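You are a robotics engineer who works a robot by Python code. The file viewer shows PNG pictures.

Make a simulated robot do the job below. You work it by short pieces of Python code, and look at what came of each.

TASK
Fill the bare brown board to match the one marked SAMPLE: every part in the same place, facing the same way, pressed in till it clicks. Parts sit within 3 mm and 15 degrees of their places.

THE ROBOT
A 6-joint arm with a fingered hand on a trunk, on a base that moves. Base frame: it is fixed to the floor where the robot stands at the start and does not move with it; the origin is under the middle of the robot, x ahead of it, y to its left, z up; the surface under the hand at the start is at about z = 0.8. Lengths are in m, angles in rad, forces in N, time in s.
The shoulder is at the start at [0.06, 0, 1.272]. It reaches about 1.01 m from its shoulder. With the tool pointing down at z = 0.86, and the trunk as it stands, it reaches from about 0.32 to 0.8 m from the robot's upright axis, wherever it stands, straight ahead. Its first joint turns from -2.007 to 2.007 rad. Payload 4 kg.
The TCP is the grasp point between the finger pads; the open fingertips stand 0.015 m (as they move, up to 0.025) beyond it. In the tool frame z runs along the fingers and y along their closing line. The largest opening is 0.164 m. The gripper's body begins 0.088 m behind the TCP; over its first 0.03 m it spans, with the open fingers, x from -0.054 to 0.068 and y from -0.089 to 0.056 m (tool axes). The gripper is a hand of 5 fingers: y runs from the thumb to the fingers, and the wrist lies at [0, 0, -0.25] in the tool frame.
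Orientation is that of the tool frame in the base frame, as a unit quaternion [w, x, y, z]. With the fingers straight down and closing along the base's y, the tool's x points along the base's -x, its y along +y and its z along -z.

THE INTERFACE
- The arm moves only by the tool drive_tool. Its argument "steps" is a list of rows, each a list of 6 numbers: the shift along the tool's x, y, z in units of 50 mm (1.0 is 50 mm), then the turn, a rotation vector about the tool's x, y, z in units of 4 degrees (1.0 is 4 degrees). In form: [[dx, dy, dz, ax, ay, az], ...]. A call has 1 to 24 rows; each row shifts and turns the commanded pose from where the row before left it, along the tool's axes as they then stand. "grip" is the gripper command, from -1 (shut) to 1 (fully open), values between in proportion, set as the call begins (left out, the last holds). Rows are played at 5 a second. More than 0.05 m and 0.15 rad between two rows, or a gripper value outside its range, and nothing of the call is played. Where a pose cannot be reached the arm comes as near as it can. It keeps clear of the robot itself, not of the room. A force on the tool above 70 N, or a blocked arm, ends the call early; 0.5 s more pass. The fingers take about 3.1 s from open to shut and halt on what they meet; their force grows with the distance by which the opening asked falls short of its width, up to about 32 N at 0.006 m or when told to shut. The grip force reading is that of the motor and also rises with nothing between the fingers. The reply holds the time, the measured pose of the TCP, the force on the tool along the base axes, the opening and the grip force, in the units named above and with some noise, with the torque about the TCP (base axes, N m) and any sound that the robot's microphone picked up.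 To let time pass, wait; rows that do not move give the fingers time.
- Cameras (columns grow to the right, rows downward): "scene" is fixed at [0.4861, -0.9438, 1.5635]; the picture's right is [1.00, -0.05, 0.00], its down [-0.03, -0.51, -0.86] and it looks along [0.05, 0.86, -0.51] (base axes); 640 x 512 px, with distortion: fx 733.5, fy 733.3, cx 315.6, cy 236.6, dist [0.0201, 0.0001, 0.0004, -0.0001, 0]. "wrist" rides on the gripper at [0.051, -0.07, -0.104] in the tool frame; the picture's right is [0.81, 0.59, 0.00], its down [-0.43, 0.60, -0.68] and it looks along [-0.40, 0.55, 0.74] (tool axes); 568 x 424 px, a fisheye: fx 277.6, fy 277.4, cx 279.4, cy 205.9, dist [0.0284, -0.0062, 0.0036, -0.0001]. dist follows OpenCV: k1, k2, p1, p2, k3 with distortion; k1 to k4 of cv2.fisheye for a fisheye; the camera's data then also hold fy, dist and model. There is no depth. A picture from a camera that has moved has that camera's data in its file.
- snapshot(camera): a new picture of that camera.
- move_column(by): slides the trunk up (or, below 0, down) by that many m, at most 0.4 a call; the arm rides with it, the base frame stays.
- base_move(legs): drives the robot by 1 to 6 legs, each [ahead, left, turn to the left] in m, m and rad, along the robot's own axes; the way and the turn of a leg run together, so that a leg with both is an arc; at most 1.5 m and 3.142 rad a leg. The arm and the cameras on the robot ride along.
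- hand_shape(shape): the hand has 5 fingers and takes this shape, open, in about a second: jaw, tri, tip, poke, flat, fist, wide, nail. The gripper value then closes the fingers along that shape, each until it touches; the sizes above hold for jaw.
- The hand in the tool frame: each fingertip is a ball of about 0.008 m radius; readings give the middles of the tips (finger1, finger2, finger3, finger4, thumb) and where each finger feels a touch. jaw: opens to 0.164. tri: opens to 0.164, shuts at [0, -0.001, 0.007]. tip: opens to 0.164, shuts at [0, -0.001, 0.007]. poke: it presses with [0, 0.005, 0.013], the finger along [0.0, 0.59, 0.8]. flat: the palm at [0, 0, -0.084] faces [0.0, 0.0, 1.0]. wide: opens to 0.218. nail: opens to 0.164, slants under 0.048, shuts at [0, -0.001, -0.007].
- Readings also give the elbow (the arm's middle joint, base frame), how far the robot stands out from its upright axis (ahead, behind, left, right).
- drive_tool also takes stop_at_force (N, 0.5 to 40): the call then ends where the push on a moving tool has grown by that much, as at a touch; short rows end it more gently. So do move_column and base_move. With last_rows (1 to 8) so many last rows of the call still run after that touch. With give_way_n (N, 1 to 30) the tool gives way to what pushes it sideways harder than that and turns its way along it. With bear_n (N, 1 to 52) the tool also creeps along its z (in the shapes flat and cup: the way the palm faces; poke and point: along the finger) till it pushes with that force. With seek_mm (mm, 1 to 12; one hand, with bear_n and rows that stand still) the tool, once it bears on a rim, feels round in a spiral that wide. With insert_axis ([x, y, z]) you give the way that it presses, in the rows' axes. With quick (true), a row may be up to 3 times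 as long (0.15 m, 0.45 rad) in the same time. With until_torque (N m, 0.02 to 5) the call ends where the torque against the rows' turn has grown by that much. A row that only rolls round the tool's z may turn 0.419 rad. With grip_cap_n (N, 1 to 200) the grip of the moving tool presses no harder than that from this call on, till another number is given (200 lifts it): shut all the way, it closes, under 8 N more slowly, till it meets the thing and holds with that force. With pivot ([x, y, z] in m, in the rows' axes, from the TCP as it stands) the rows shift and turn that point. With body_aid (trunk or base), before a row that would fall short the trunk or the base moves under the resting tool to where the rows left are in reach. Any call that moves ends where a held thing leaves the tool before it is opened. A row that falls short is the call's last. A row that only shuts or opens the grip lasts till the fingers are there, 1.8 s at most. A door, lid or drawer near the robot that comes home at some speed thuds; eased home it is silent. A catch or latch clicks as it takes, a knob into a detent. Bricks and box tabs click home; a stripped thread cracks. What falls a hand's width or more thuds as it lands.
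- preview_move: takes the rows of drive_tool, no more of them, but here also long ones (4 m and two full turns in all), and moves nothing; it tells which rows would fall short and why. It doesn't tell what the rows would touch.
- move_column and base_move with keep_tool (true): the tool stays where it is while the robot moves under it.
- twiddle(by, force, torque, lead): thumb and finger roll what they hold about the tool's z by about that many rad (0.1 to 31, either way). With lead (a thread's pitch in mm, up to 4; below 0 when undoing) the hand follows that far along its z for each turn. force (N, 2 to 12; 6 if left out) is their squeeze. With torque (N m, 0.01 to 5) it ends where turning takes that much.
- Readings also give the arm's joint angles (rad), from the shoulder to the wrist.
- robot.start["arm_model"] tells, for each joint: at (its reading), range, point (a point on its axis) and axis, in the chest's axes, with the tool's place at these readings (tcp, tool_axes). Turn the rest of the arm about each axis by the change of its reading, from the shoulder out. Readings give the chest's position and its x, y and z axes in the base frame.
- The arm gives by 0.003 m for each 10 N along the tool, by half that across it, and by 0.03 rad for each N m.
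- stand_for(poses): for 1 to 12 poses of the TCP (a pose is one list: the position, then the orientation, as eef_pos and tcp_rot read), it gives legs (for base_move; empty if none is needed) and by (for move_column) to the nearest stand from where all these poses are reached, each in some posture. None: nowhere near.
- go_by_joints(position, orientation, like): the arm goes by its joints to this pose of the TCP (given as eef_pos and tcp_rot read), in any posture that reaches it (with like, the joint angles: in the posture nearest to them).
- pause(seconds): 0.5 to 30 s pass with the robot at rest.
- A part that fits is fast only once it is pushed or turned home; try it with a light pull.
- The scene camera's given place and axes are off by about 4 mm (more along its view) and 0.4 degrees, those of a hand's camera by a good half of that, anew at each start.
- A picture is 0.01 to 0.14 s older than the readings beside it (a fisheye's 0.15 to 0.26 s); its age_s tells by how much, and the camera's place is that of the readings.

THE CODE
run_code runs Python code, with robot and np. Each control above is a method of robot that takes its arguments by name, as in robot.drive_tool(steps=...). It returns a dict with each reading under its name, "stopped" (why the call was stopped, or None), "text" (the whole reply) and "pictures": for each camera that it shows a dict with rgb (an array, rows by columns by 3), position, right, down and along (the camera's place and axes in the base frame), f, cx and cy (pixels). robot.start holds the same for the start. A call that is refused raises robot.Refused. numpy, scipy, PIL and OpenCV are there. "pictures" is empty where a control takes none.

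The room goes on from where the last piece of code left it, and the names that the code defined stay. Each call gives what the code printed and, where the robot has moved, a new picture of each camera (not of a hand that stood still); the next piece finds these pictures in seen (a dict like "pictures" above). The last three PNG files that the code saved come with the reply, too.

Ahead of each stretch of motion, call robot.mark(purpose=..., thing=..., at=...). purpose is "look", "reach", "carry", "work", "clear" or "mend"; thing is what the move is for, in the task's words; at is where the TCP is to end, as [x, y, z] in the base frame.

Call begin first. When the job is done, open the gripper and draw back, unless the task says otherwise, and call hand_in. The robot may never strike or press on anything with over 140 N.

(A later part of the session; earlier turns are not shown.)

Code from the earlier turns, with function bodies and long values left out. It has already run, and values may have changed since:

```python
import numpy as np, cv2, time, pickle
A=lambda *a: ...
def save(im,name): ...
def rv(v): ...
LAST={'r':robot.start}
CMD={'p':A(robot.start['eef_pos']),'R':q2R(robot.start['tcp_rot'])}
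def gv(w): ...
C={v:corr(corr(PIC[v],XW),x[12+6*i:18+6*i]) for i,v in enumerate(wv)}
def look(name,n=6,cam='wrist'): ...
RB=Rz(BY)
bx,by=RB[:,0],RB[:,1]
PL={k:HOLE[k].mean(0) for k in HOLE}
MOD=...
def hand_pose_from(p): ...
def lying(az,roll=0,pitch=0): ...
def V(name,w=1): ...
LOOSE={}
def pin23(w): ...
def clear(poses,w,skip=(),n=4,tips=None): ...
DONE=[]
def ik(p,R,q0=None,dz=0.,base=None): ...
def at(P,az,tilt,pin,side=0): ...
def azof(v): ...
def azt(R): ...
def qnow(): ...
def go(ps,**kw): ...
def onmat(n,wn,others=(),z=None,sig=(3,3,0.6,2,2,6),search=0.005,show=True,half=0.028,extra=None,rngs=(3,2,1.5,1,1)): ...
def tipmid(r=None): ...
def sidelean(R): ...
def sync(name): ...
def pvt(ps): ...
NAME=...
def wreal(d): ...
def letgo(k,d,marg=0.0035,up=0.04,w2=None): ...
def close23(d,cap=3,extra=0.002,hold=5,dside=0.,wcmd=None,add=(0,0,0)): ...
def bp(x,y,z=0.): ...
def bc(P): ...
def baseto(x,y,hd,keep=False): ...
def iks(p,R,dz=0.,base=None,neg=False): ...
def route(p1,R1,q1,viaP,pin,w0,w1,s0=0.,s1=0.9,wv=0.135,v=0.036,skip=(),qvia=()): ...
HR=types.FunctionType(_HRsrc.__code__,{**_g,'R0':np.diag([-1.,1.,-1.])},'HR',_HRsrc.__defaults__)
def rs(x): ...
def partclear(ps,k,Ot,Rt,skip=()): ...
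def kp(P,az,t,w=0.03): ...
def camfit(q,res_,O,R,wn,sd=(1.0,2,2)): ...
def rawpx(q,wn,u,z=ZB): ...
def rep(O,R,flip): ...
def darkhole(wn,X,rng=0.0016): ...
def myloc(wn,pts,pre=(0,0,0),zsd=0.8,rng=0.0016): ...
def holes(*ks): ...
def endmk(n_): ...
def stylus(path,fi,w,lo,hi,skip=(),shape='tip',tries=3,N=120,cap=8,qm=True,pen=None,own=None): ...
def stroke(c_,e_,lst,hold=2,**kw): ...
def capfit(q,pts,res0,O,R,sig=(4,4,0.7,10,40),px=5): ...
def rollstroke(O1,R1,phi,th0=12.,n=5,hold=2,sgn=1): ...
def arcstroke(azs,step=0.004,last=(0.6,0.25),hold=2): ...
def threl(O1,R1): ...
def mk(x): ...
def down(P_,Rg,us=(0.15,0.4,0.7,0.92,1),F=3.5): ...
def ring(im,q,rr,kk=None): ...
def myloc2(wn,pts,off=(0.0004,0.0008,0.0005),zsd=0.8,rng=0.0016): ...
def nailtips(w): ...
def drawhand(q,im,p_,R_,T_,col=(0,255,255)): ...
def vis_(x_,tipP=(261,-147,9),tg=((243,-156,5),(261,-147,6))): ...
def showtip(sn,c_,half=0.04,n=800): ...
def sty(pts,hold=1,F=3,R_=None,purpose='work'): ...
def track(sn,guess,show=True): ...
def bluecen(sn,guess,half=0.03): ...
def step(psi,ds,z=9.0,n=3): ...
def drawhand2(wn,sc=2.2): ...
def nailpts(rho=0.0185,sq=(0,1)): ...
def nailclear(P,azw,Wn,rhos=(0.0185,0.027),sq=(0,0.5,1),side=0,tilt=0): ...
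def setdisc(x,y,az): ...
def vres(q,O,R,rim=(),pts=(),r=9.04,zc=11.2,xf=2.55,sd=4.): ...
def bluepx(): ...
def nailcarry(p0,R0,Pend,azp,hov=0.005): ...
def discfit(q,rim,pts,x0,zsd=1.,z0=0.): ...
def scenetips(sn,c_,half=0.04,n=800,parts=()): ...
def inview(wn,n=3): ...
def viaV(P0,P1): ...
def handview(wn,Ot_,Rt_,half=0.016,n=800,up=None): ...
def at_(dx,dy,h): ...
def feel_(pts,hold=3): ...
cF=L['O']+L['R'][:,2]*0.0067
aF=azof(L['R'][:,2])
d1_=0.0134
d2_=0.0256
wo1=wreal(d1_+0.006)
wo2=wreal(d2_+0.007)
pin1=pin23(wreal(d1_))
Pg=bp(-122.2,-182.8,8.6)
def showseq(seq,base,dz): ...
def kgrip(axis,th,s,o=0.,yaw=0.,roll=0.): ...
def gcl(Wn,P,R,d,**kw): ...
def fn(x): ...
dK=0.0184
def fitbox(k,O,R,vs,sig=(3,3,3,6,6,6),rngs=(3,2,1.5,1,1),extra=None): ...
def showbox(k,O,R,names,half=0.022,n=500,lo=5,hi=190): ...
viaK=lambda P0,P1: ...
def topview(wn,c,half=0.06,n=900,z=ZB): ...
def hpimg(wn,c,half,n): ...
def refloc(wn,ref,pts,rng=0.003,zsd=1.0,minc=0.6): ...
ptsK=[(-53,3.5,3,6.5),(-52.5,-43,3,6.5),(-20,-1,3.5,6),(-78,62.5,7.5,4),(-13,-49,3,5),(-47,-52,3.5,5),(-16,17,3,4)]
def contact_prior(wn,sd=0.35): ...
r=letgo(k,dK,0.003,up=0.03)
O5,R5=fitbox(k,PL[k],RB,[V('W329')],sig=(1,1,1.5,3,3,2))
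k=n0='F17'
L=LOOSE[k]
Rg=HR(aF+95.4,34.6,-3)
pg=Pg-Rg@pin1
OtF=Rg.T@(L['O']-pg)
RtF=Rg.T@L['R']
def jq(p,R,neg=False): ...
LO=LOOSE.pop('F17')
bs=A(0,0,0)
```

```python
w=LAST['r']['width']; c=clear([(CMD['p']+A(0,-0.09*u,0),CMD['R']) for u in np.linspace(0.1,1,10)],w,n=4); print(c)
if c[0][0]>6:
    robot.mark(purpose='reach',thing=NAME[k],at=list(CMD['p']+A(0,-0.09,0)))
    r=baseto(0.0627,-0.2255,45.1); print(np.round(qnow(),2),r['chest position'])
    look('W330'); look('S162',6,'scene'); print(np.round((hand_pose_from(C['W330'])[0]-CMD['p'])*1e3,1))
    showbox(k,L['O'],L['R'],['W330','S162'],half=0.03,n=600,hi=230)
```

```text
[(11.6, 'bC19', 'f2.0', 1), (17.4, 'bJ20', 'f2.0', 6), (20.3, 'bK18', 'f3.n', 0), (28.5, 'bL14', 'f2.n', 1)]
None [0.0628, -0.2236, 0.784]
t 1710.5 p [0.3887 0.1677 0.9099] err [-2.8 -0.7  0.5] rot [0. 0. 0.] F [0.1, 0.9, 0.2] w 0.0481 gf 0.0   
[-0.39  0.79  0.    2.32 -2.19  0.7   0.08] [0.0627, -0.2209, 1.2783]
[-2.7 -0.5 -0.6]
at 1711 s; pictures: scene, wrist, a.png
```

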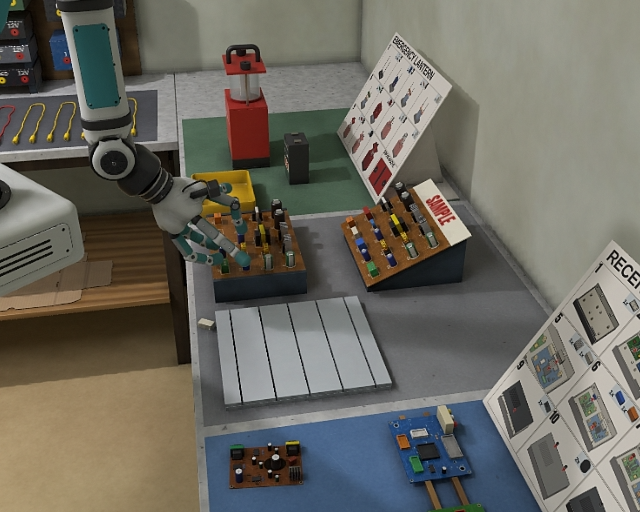

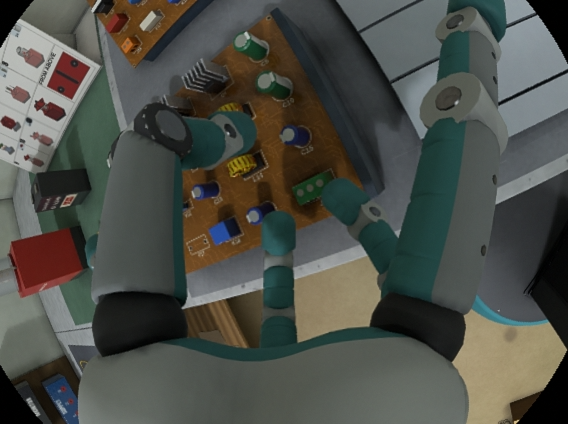

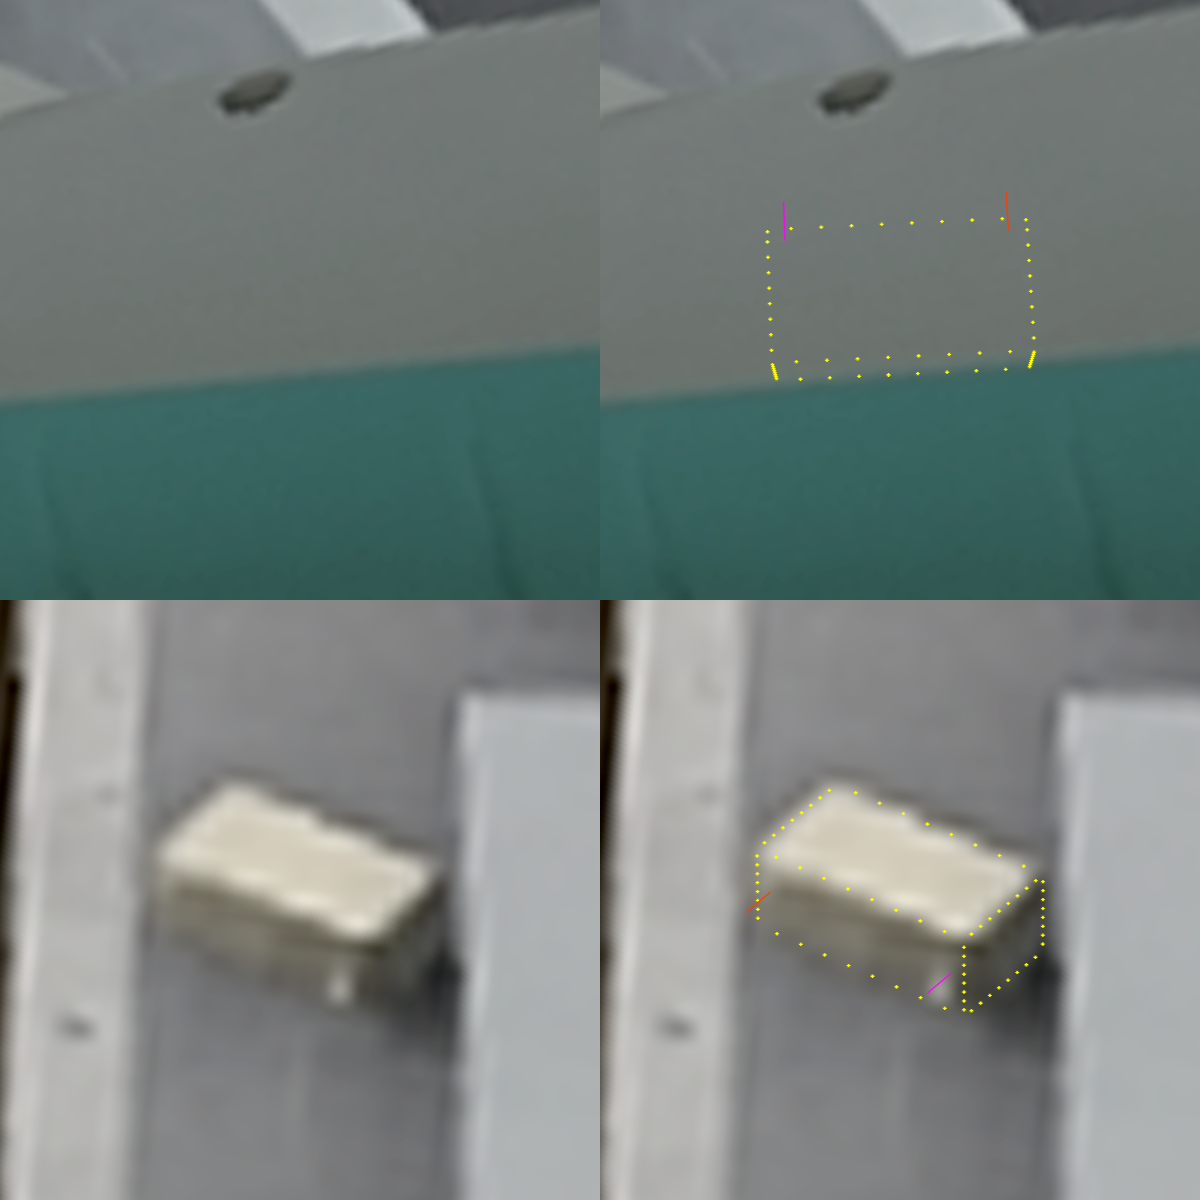

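```python
wo1=wreal(d1_+0.0075); pinF=pin23(wo1); print(wo1,clear([(Pg-Rg@pinF,Rg)],wo1,n=5))
Ph=Pg+A(0,0,0.026); p1=Ph-Rg@pinF; q1,m=iks(p1,Rg); P0=CMD['p']+CMD['R']@pinF; print(bc(P0),np.round(q1,2))
ps=route(p1,Rg,q1,[(0.3,bp(-104,-120,86)),(0.7,bp(-121,-174,64))],pinF,LAST['r']['width'],wo1,s0=0.0,s1=0.8,wv=0.135,v=0.025)
print(clear([(Pg+A(0,0,h_)-Rg@pinF,Rg) for h_ in (0.02,0.015,0.01,0.005)],wo1,n=5))
```

```text
0.04201292956788024 [(-0.4, 'table', 'f2.n', 0), (2.2, 'F17', 'f2.0', 0), (2.7, 'plate', 'f3.n', 0), (3.9, 'bC15', 'f4.0', 0), (8.4, 'board', 'f4.0', 0)]
[-85.2 -84.3  89.8] [-0.36  0.91  0.    2.31 -1.78  0.62  0.2 ]
8 rows every row is in reach [(15.4, 'plate', 'f3.n', 7), (16.9, 'F17', 'f2.n', 7), (16.9, 'bC15', 'f4.0', 7), (21.0, 'bJ20', 'f2.n', 0)]
[(2.6, 'F17', 'f2.0', 3), (2.7, 'plate', 'f3.n', 2), (4.3, 'bC15', 'f4.0', 3), (4.6, 'table', 'f2.n', 3), (13.4, 'board', 'f4.0', 3)]
at 1711 s; pictures: scene, wrist
```

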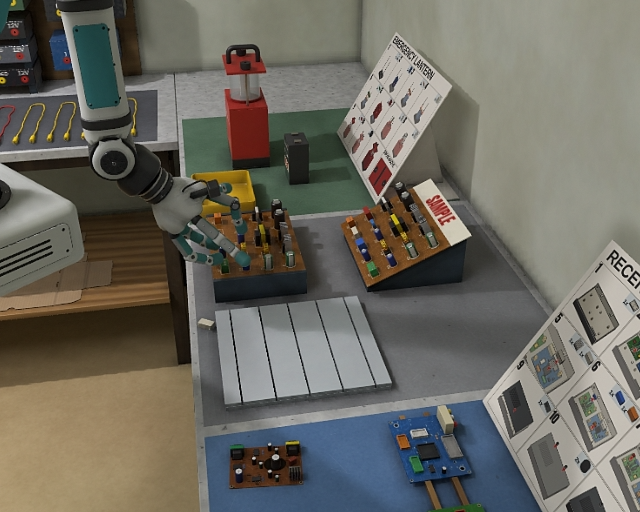

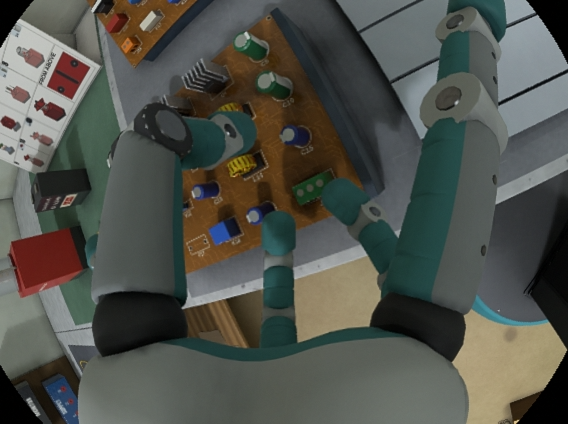

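```python
robot.mark(purpose='reach',thing=NAME[k],at=list(Pg-Rg@pinF))
r=go(ps+[ps[-1]]*2,grip=gv(wo1))
look('W331'); look('S163',6,'scene'); print(np.round((hand_pose_from(C['W331'])[0]-CMD['p'])*1e3,1))
showbox(k,L['O'],L['R'],['W331'],half=0.035,n=800,hi=200)
q,im=scenetips('S163',Pg+A(0,0,0.012),0.045,800,parts=[(k,L['O'],L['R'])]); save(im,'b.png')
```

```text
t 1712.6 p [0.3651 0.0553 0.8518] err [-2.2 -4.  -0.9] rot [-0.1 -0.2  0. ] F [-0.01, 0.16, -0.12] w 0.0402 gf 0.1   
  q [-0.37, 0.909, 0.0, 2.311, -1.775, 0.621, 0.213]
[-2.7 -2.4 -0.2]
at 1713 s; pictures: scene, wrist, a.png, b.png
```

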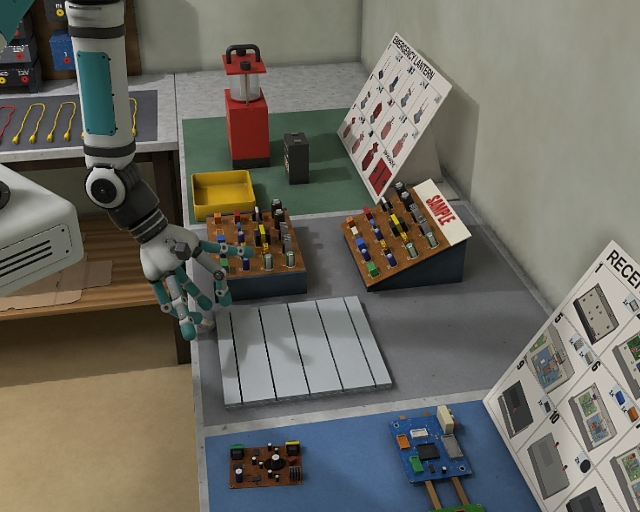

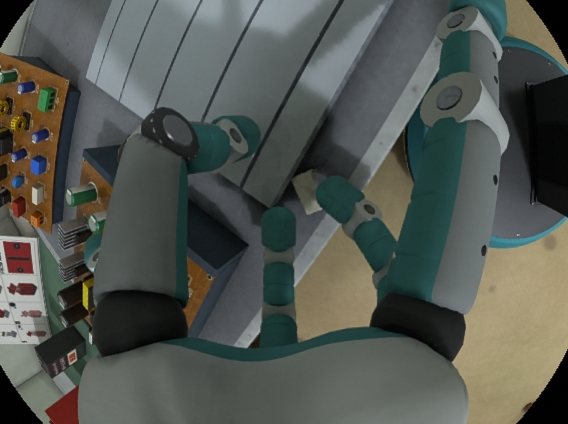

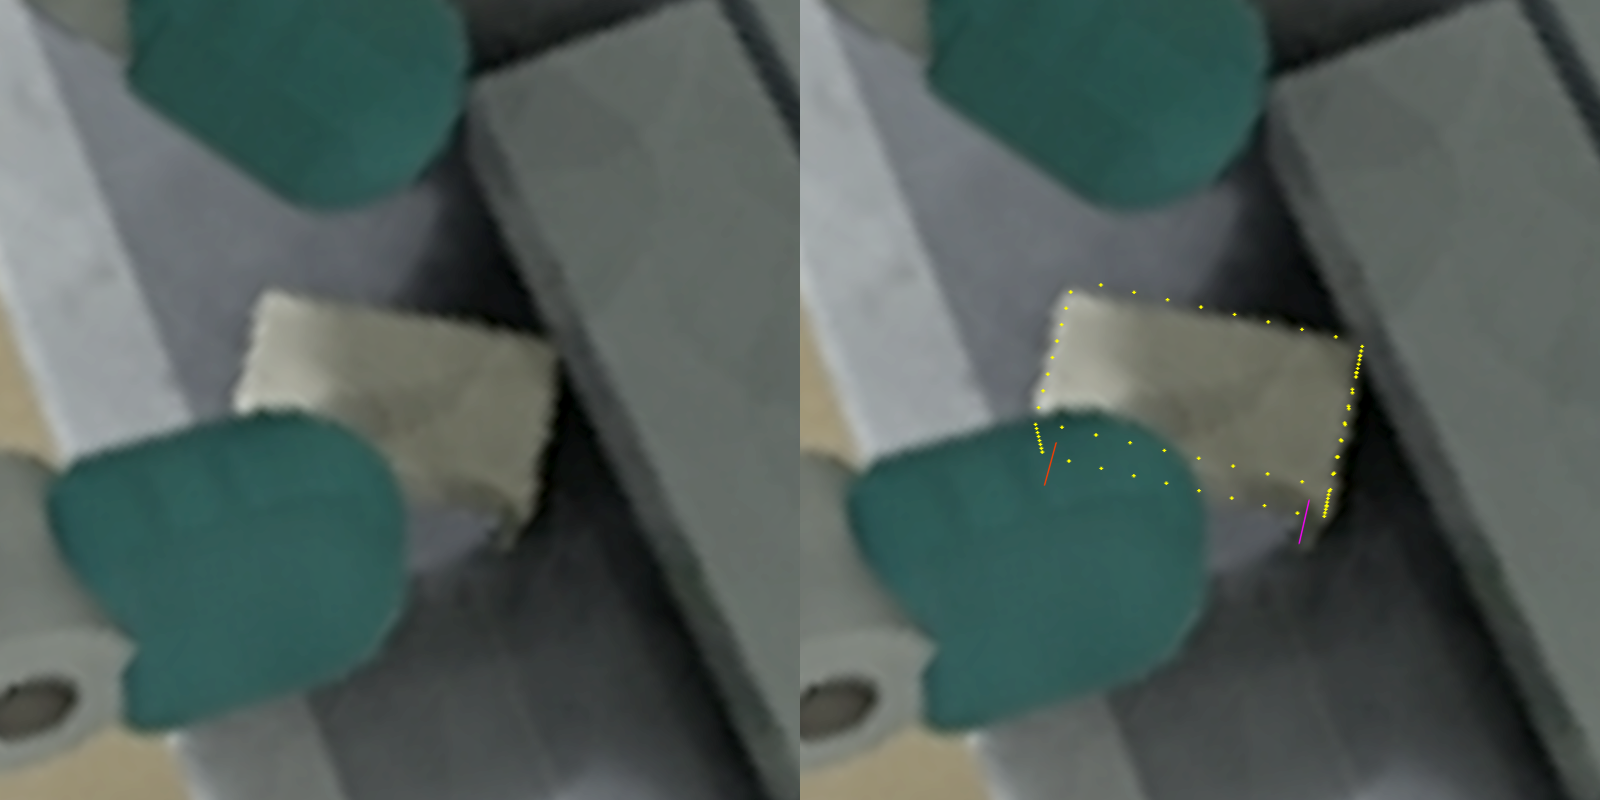

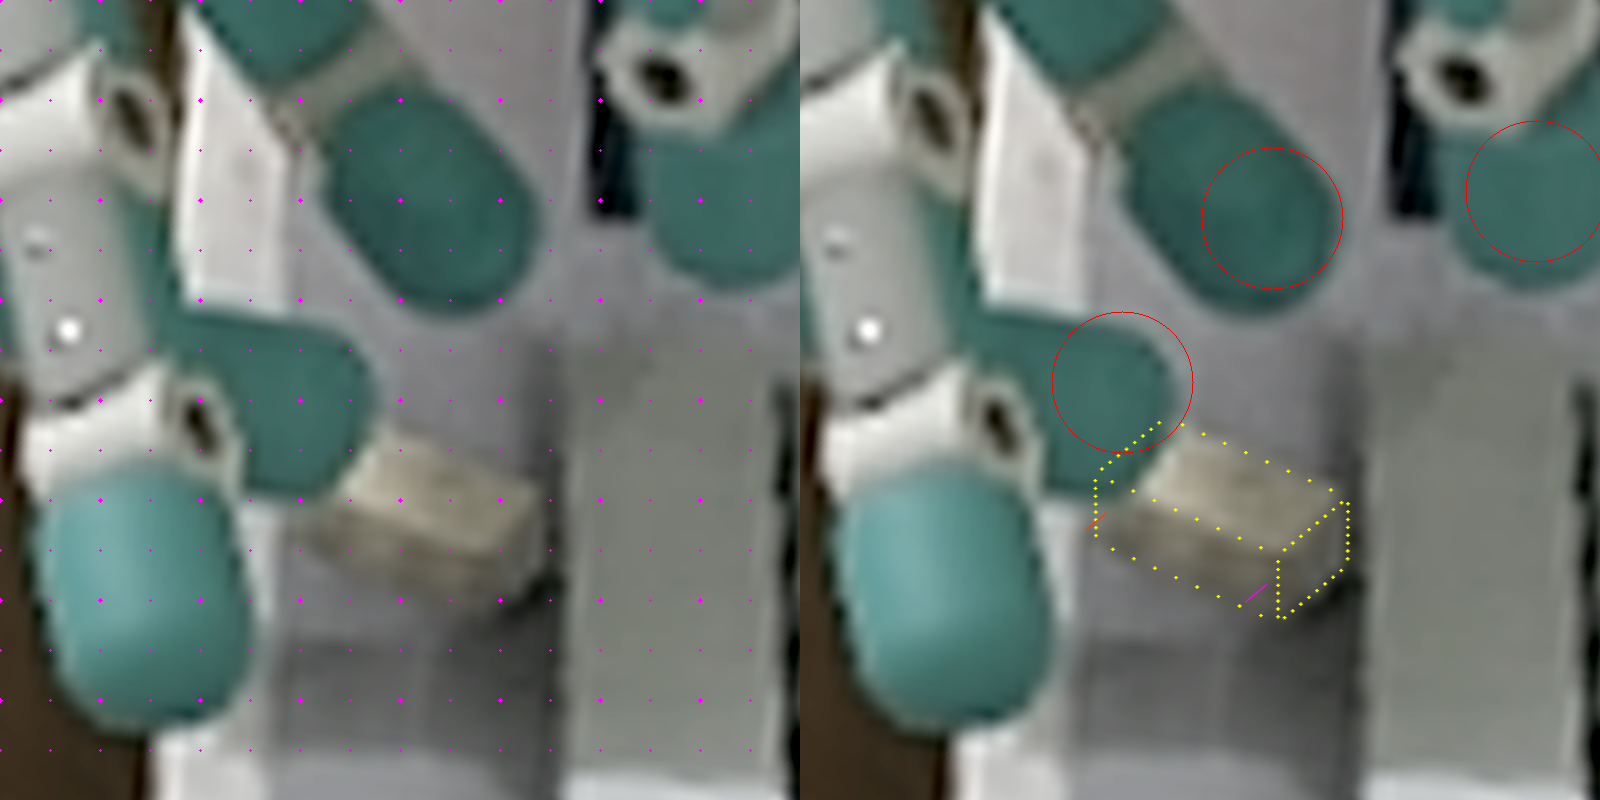

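```python
sync('W331')
ims=onmat('F17','W331',others=('S162',),sig=(2,2,0.3,0.5,0.5,4),search=0,show=False)
cF2=L['O']+L['R'][:,2]*0.0067; aF=azof(L['R'][:,2]); print(bc(cF2),aF)
Pg=Pg+(cF2-cF)*A(1,1,0); Rg=HR(aF+95.0,34.6,-2.5); pin=tipmid(); print(bc(Pg),np.round((Pg-L['O'])@L['R']*1e3,1),clear([(Pg-Rg@pin,Rg)],LAST['r']['width'],n=5,tips=A(LAST['r']['fingertips'])))
r=down(Pg+A(0,0,0.0003),Rg,us=(0.2,0.5,0.75,0.92,1),F=3)
look('W332'); look('S164',6,'scene'); print(np.round((hand_pose_from(C['W332'])[0]-CMD['p'])*1e3,1),np.round(A(r['fingertips'])[[1,2,4]]*1e3,1).tolist())
showbox(k,L['O'],L['R'],['W332'],half=0.03,n=800,hi=200)
q,im=scenetips('S164',Pg,0.04,800,parts=[(k,L['O'],L['R'])]); save(im,'b.png')
```

```text
F17 centre [0.3558 0.0636 0.8043] moved [-0.3 -0.7  0.1] az 64.2 pitch 0.3 roll 0.1 score 0.67
[-120.1 -185.2    5.3] 64.23458246567216
[-122.6 -183.4    8.6] [ 3.3 -3.1  6.9] [(-0.6, 'bC15', 'f4.0', 0), (-0.4, 'table', 'f2.n', 0), (1.7, 'F17', 'f2.0', 0), (3.8, 'plate', 'f3.n', 0), (9.2, 'board', 'f4.0', 0)]
t 1714.3 p [0.3662 0.0582 0.8273] err [-1.3 -1.1  0.1] rot [ 0.3  0.2 -0.1] F [0.0, -0.58, 0.89] w 0.0402 gf 0.1   {2: [14.7, 29.0, 14.0], 4: [-120.5, -34.7, -16.3]}
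None [None, [0.0147, 0.029, 0.014], None, [-0.1205, -0.0347, -0.0163], None]
[-0.2  1.2  1.8] [[17.5, 22.5, 7.4], [-16.7, 23.5, 7.1], [0.0, -28.9, 6.3]]
at 1714 s; pictures: scene, wrist, a.png, b.png
```

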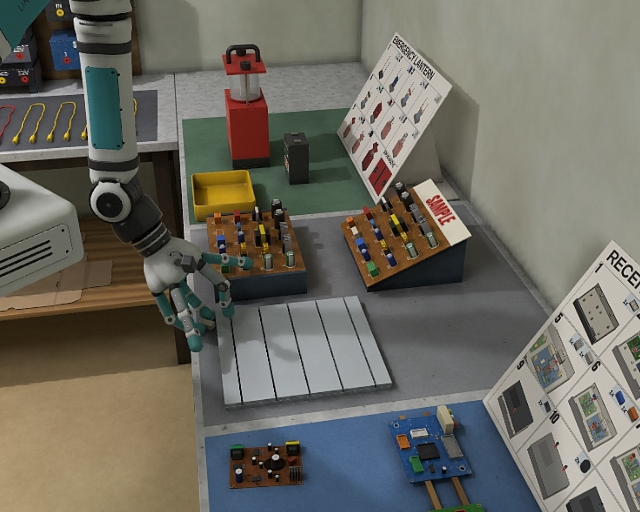

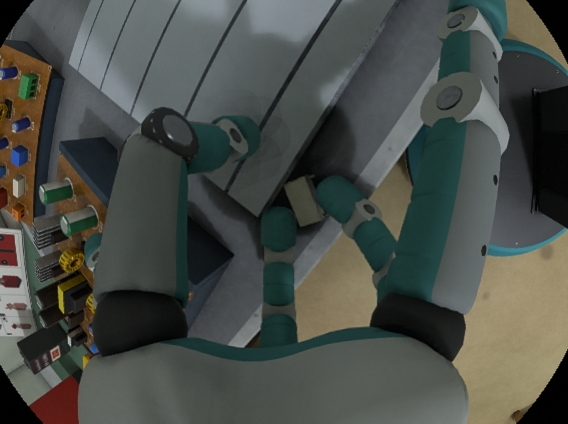

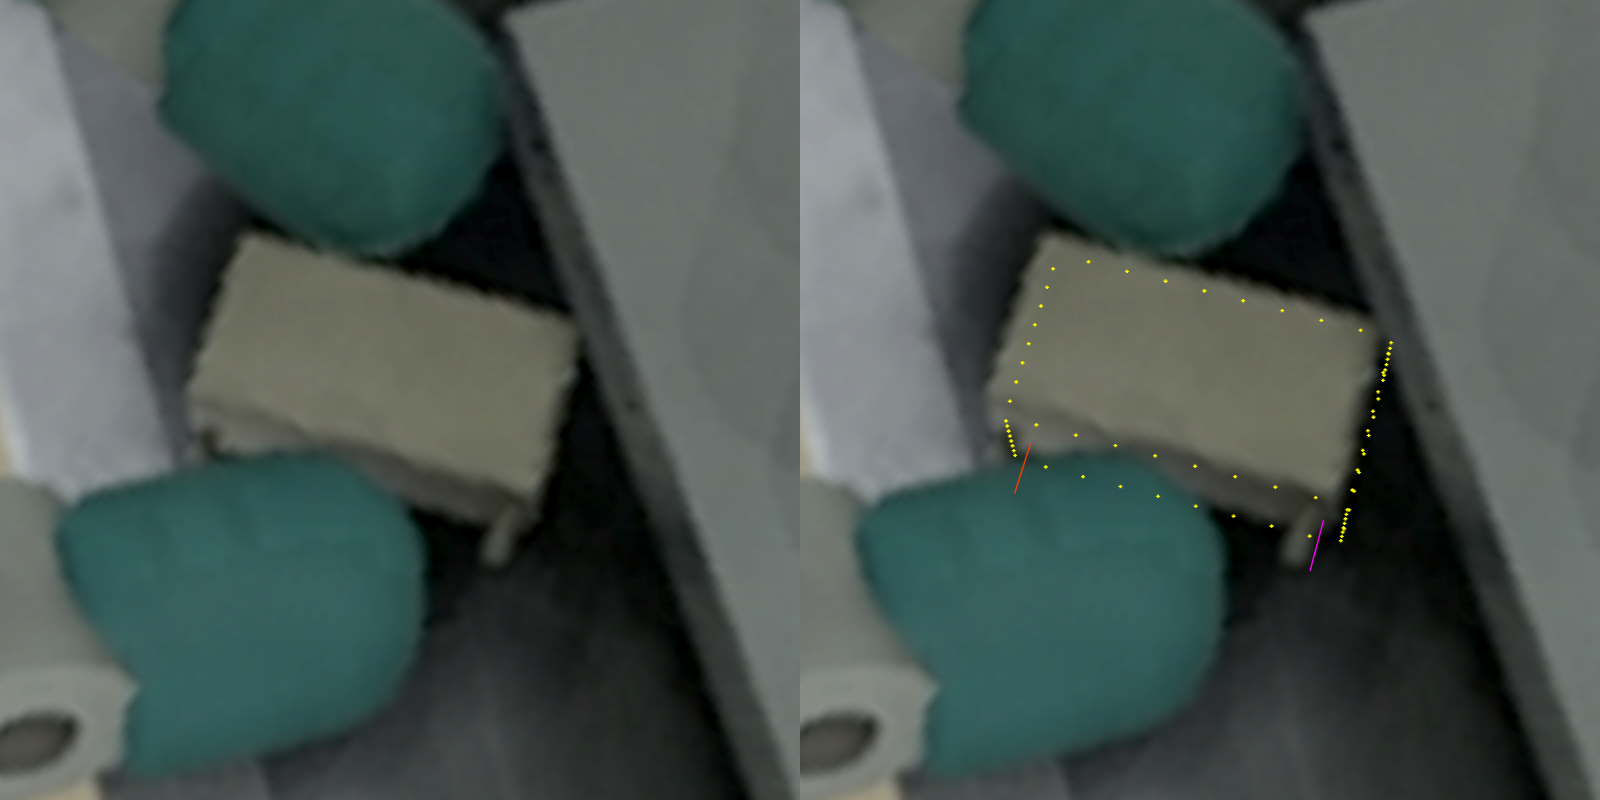

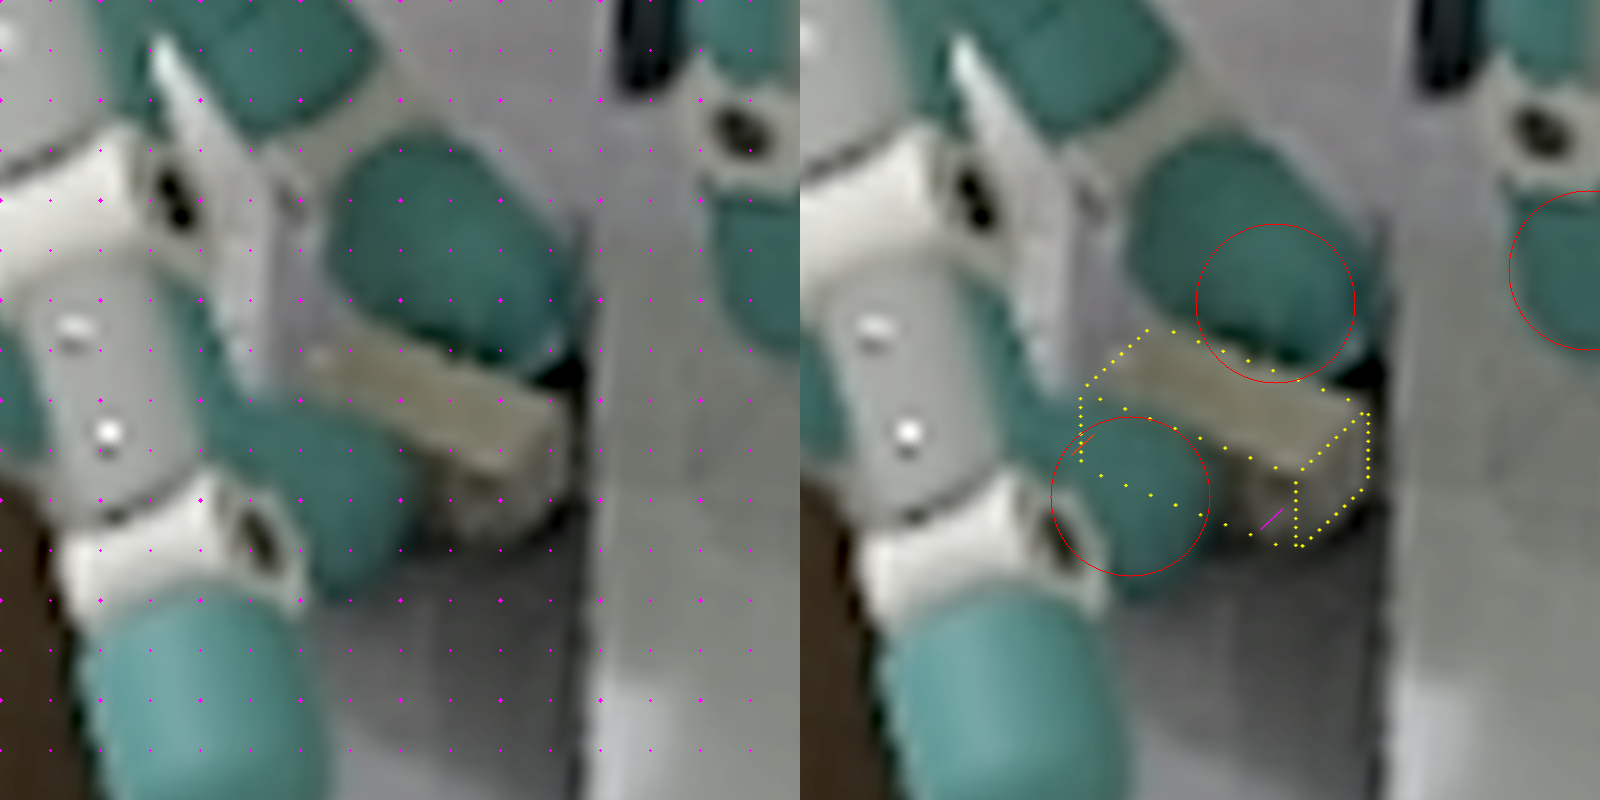

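```python
O2,R2=fitbox(k,L['O'],L['R'],[V('W332')],sig=(2,2,0.3,0.5,0.5,3)); hp,hR=hand_pose_from(C['W332'])
Tt=hp+A(LAST['r']['fingertips'])[[1,2]]@hR.T; print('tips in part',np.round((Tt-O2)@R2*1e3,1).tolist())
mid=(Tt.mean(0)-O2)@R2; L.update(O=O2,R=R2)
r=close23(d1_,cap=2,extra=0.0028,add=-R2[:,2]*(mid[2]-0.0067)*0.7); print(r.get('touch'))
look('W333'); look('S165',5,'scene'); hp,hR=hand_pose_from(C['W333']); print(np.round((hp-CMD['p'])*1e3,1))
O2,R2=fitbox(k,L['O'],L['R'],[V('W333')],sig=(2,2,1,3,3,4)); showbox(k,O2,R2,['W333','S165'],half=0.028,n=650,hi=200)
Tt=hp+A(LAST['r']['fingertips'])[[1,2]]@hR.T; print('tips in part',np.round((Tt-O2)@R2*1e3,1).tolist())
```

```text
fit [-0.53  1.34  0.14  0.01  0.03  0.57] sd [0.1  0.16 0.29 0.49 0.47 0.75] n [69]
tips in part [[5.1, 0.2, -10.2], [6.0, -4.2, 23.7]]
t 1715.8 p [0.3622 0.0609 0.8231] err [ 0.3 -0.5 -0. ] rot [ 0.1  0.2 -0.1] F [0.5, 0.4, 0.8] w 0.0199 gf 2.2   {2: [6.7, 13.0, 8.1], 3: [-7.0, 14.2, 7.0], 4: [-107.8, -31.2, 0.8]}
  tips [[14.4, 14.0, 6.5], [-12.8, 13.1, 6.7], [-0.1, -16.2, 5.9]]
[None, [0.0067, 0.013, 0.0081], [-0.007, 0.0142, 0.007], [-0.1078, -0.0312, 0.0008], None]
[ 1.5  0.7 -0.7]
fit [ 1.74 -0.73  1.39 -0.16 -0.12  4.27] sd [0.14 0.28 0.69 1.93 1.84 1.12] n [46]
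tips in part [[2.8, -0.7, -7.0], [4.1, -0.5, 20.1]]
at 1720 s; pictures: scene, wrist, a.png
```

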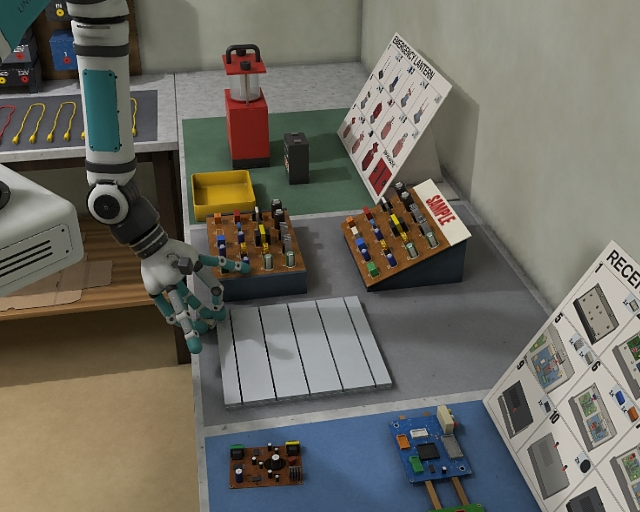

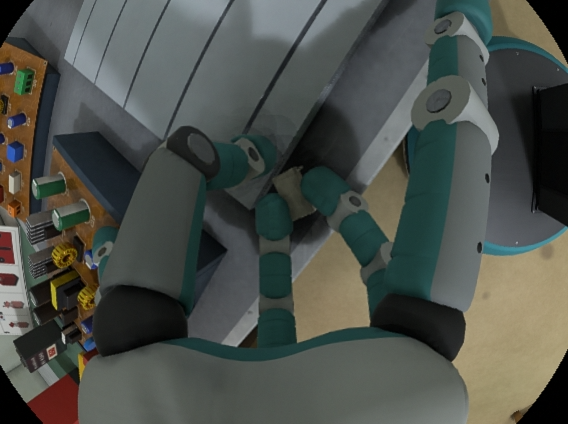

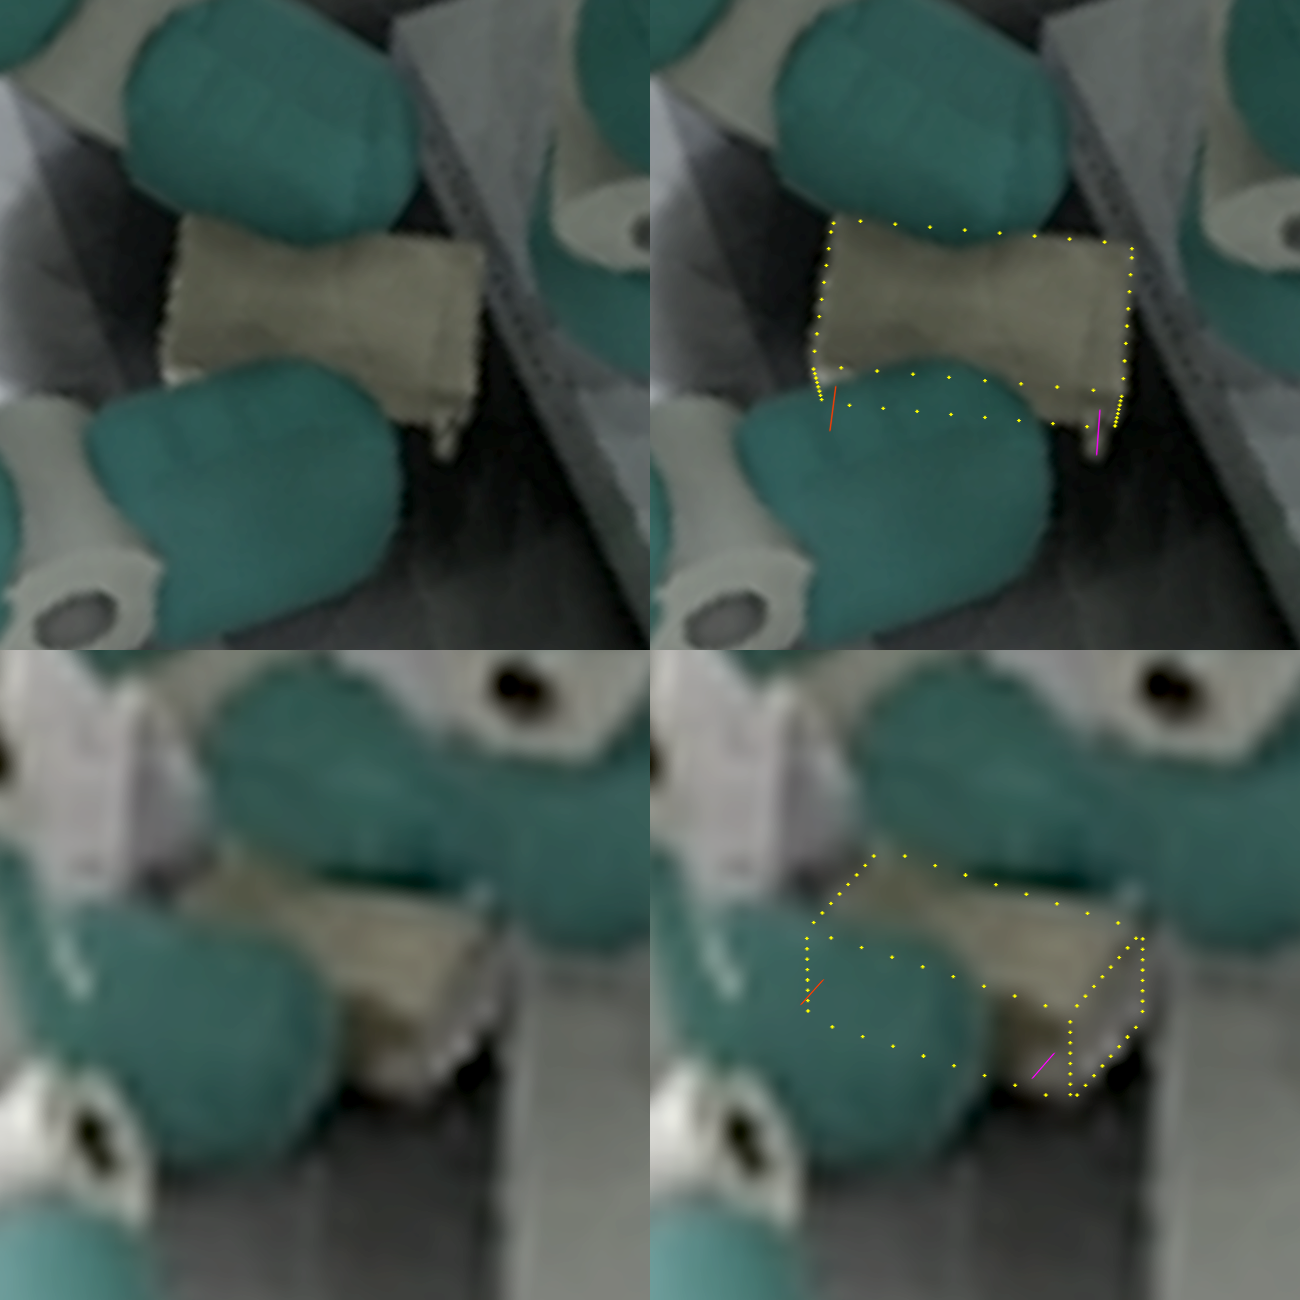

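```python
LO=LOOSE.pop('F17'); OtF=hR.T@(O2-hp); RtF=hR.T@R2; aNow=azof(R2[:,2]); print(aNow,np.round(RB.T@R2,2))
azb=173; cz=bc(PL['J16']); Rp=lying(azb+6.9,0); Rp=Rp if Rp[2,0]>0.5 else rv(A(0,0,np.radians(azb+6.9-aNow)))@R2
def restpose(h,cx=0,cy=0):
    Os=bp(cz[0]+cx,cz[1]+cy,61.4+4.8+h)-Rp[:,2]*0.0067; Rs_=Rp@RtF.T; return Os-Rs_@OtF,Rs_
print(np.round(RB.T@Rp,2)); p1,R1=restpose(9); q1,m=iks(p1,R1,neg=True); print(np.round(azt(R1),1),sidelean(R1),np.round(q1,2),m)
w=LAST['r']['width']; pin=tipmid(); P0=CMD['p']+CMD['R']@pin; P1=p1+R1@pin
print(clear([restpose(0)],w,n=4,tips=A(LAST['r']['fingertips'])))
via=[(0.07,P0+A(0,0,0.022)),(0.25,bp(-116,-160,85)),(0.55,bp(-98,-40,108)),(0.85,P1+A(0,0,0.02)-by*0.025)]
ps=route(p1,R1,q1,via,pin,w,w,s0=0.12,s1=0.92,wv=0.135,v=0.028)
if ps:
    print(partclear(ps,k,OtF,RtF)); qq=qnow()
    for p_,R_ in ps:
        qq=ik(p_,R_,qq)[0]; print(np.round(qq[3:],2),np.round(bc(p_+R_@pin)),np.round(azt(R_)),round(sidelean(R_)),clear([(p_,R_)],w,n=1,tips=A(LAST['r']['fingertips'])))
```

```text
69.07410943113437 [[-0.01  0.88  0.47]
 [-0.   -0.47  0.88]
 [ 1.    0.    0.  ]]
[[ 0.    0.12 -0.99]
 [-0.    0.99  0.12]
 [ 1.    0.    0.  ]]
[-88.5  34.2] -2.036014384381395 [-0.18  0.91  0.    1.88 -1.22 -0.39 -2.47] 0.5327822810754412
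[(2.9, 'bJ16', 'f2.0', 0), (8.4, 'bC11', 'f2.1', 0), (11.1, 'bV12', 'f2.1', 0), (15.2, 'board', 'f2.n', 0)]
  crossing band -0.25 0.25 3
19 rows every row is in reach [(2.6, 'board', 'f4.0', 0), (5.4, 'plate', 'f3.n', 0), (8.2, 'bJ16', 'f2.n', 18), (10.7, 'bJ20', 'f4.1', 0)]
[(2.7, 'plate', 0), (10.2, 'bJ16', 18), (23.9, 'bC11', 18), (24.9, 'board', 18), (29.4, 'bC19', 10)]
[ 2.28 -1.86  0.63  0.27] [-121. -185.   21.] [161.  35.] -3 [(2.8, 'bC15', 'f4.0', 0)]
[ 2.33 -1.86  0.63  0.27] [-121. -184.   44.] [161.  35.] -4 [(16.9, 'bC15', 'f4.0', 0)]
[ 2.36 -1.81  0.56  0.09] [-119. -175.   67.] [165.  32.] -2 [(32.0, 'bC15', 'f4.0', 0)]
[ 2.36 -1.76  0.48 -0.14] [-116. -162.   83.] [171.  28.] 1 [(40.8, 'board', 'f3.0', 0)]
[ 2.35 -1.71  0.4  -0.34] [-114. -147.   91.] [178.  25.] 2 [(40.0, 'board', 'f3.n', 0)]
[ 2.32 -1.67  0.33 -0.53] [-111. -127.   97.] [-175.   22.] 2 [(37.6, 'bJ20', 'f3.n', 0)]
[ 2.28 -1.63  0.27 -0.71] [-108. -104.  102.] [-167.   20.] 1 [(38.2, 'bJ20', 'f3.n', 0)]
[ 2.24 -1.59  0.2  -0.88] [-104.  -80.  105.] [-160.   18.] 0 [(38.5, 'bJ20', 'f2.n', 0)]
[ 2.21 -1.55  0.14 -1.05] [-101.  -58.  107.] [-152.   17.] -1 [(38.1, 'bC19', 'f3.n', 0)]
[ 2.17 -1.51  0.08 -1.22] [-98. -38. 108.] [-145.   17.] -3 [(34.0, 'bC19', 'f2.n', 0)]
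[ 2.13 -1.49  0.02 -1.37] [-94. -19. 108.] [-137.   18.] -4 [(32.1, 'bC19', 'f2.n', 0)]
[ 2.09 -1.44 -0.05 -1.54] [-90.   1. 107.] [-130.   19.] -5 [(35.8, 'bK18', 'f2.n', 0)]
[ 2.05 -1.4  -0.11 -1.72] [-87.  20. 105.] [-122.   21.] -6 [(34.4, 'bK18', 'f2.n', 0)]
[ 2.01 -1.36 -0.17 -1.88] [-83.  38. 104.] [-115.   24.] -6 [(36.3, 'bK18', 'f2.0', 0)]
[ 1.98 -1.32 -0.23 -2.05] [-80.  54. 101.] [-107.   27.] -6 [(34.6, 'bV12', 'f2.0', 0)]
[ 1.96 -1.28 -0.29 -2.21] [-78.  67.  99.] [-100.   30.] -5 [(32.9, 'bC11', 'f2.n', 0)]
[ 1.94 -1.24 -0.36 -2.39] [-77.  77.  95.] [-93.  33.] -3 [(25.9, 'bJ16', 'f2.n', 0)]
[ 1.9  -1.22 -0.39 -2.47] [-77.  87.  86.] [-89.  34.] -2 [(16.5, 'bJ16', 'f2.n', 0)]
[ 1.88 -1.22 -0.39 -2.47] [-78.  93.  79.] [-89.  34.] -2 [(9.6, 'bJ16', 'f2.n', 0)]
at 1727 s; pictures: scene, wrist
```

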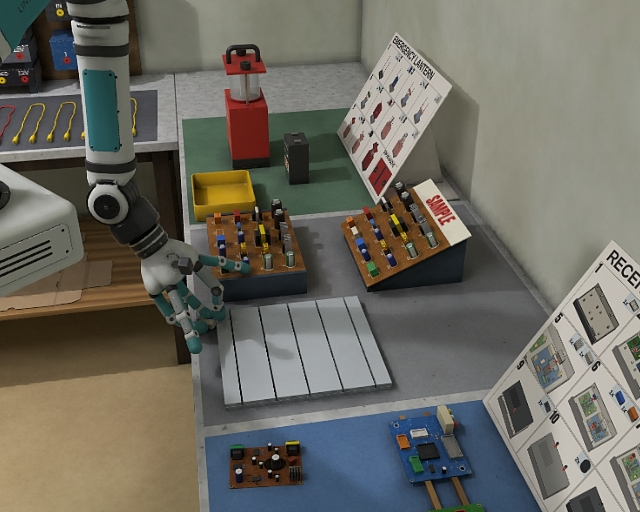

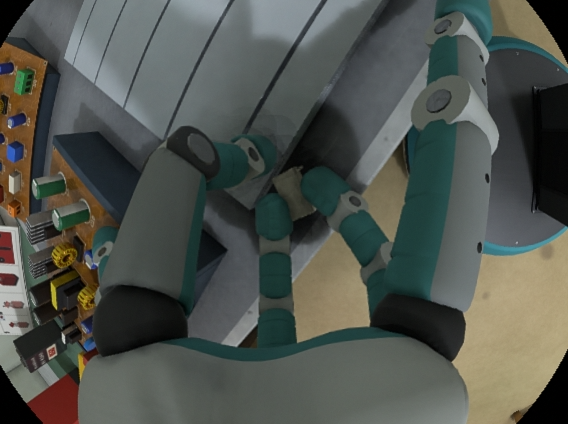

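```python
robot.mark(purpose='carry',thing=NAME[k],at=list(restpose(0)[0]))
pp=[(CMD['p']+A(0,0,0.004)-bx*0.0004,CMD['R'])]+ps+[ps[-1]]*2; print(pvt(pp))
if pvt(pp).startswith('every'):
    r=go(pp); print(r['stopped'],r.get('touch'),np.round(A(r['fingertips'])[[1,2,4]]*1e3,1).tolist())
    look('W334'); look('S166',5,'scene'); hp,hR=hand_pose_from(C['W334']); print(np.round((hp-CMD['p'])*1e3,1))
    showbox(k,hp+hR@OtF,hR@RtF,['W334','S166'],half=0.035,n=700,hi=200)
```

```text
every row is in reach
t 1732.4 p [0.3642 0.3502 0.8906] err [ 0.6 -1.8 -0.2] rot [0.1 0.1 0.2] F [0.0, 0.21, -0.29] w 0.0199 gf 2.1   {2: [6.4, 12.7, 6.5], 3: [-7.0, 12.7, 5.8]}
  q [-0.182, 0.906, 0.0, 1.888, -1.227, -0.389, -2.47]
None [None, [0.0064, 0.0127, 0.0065], [-0.007, 0.0127, 0.0058], None, None] [[13.3, 13.5, 6.6], [-12.8, 13.1, 6.7], [-0.1, -16.2, 5.9]]
[ 1.7 -0.7 -0.4]
at 1737 s; pictures: scene, wrist, a.png
```

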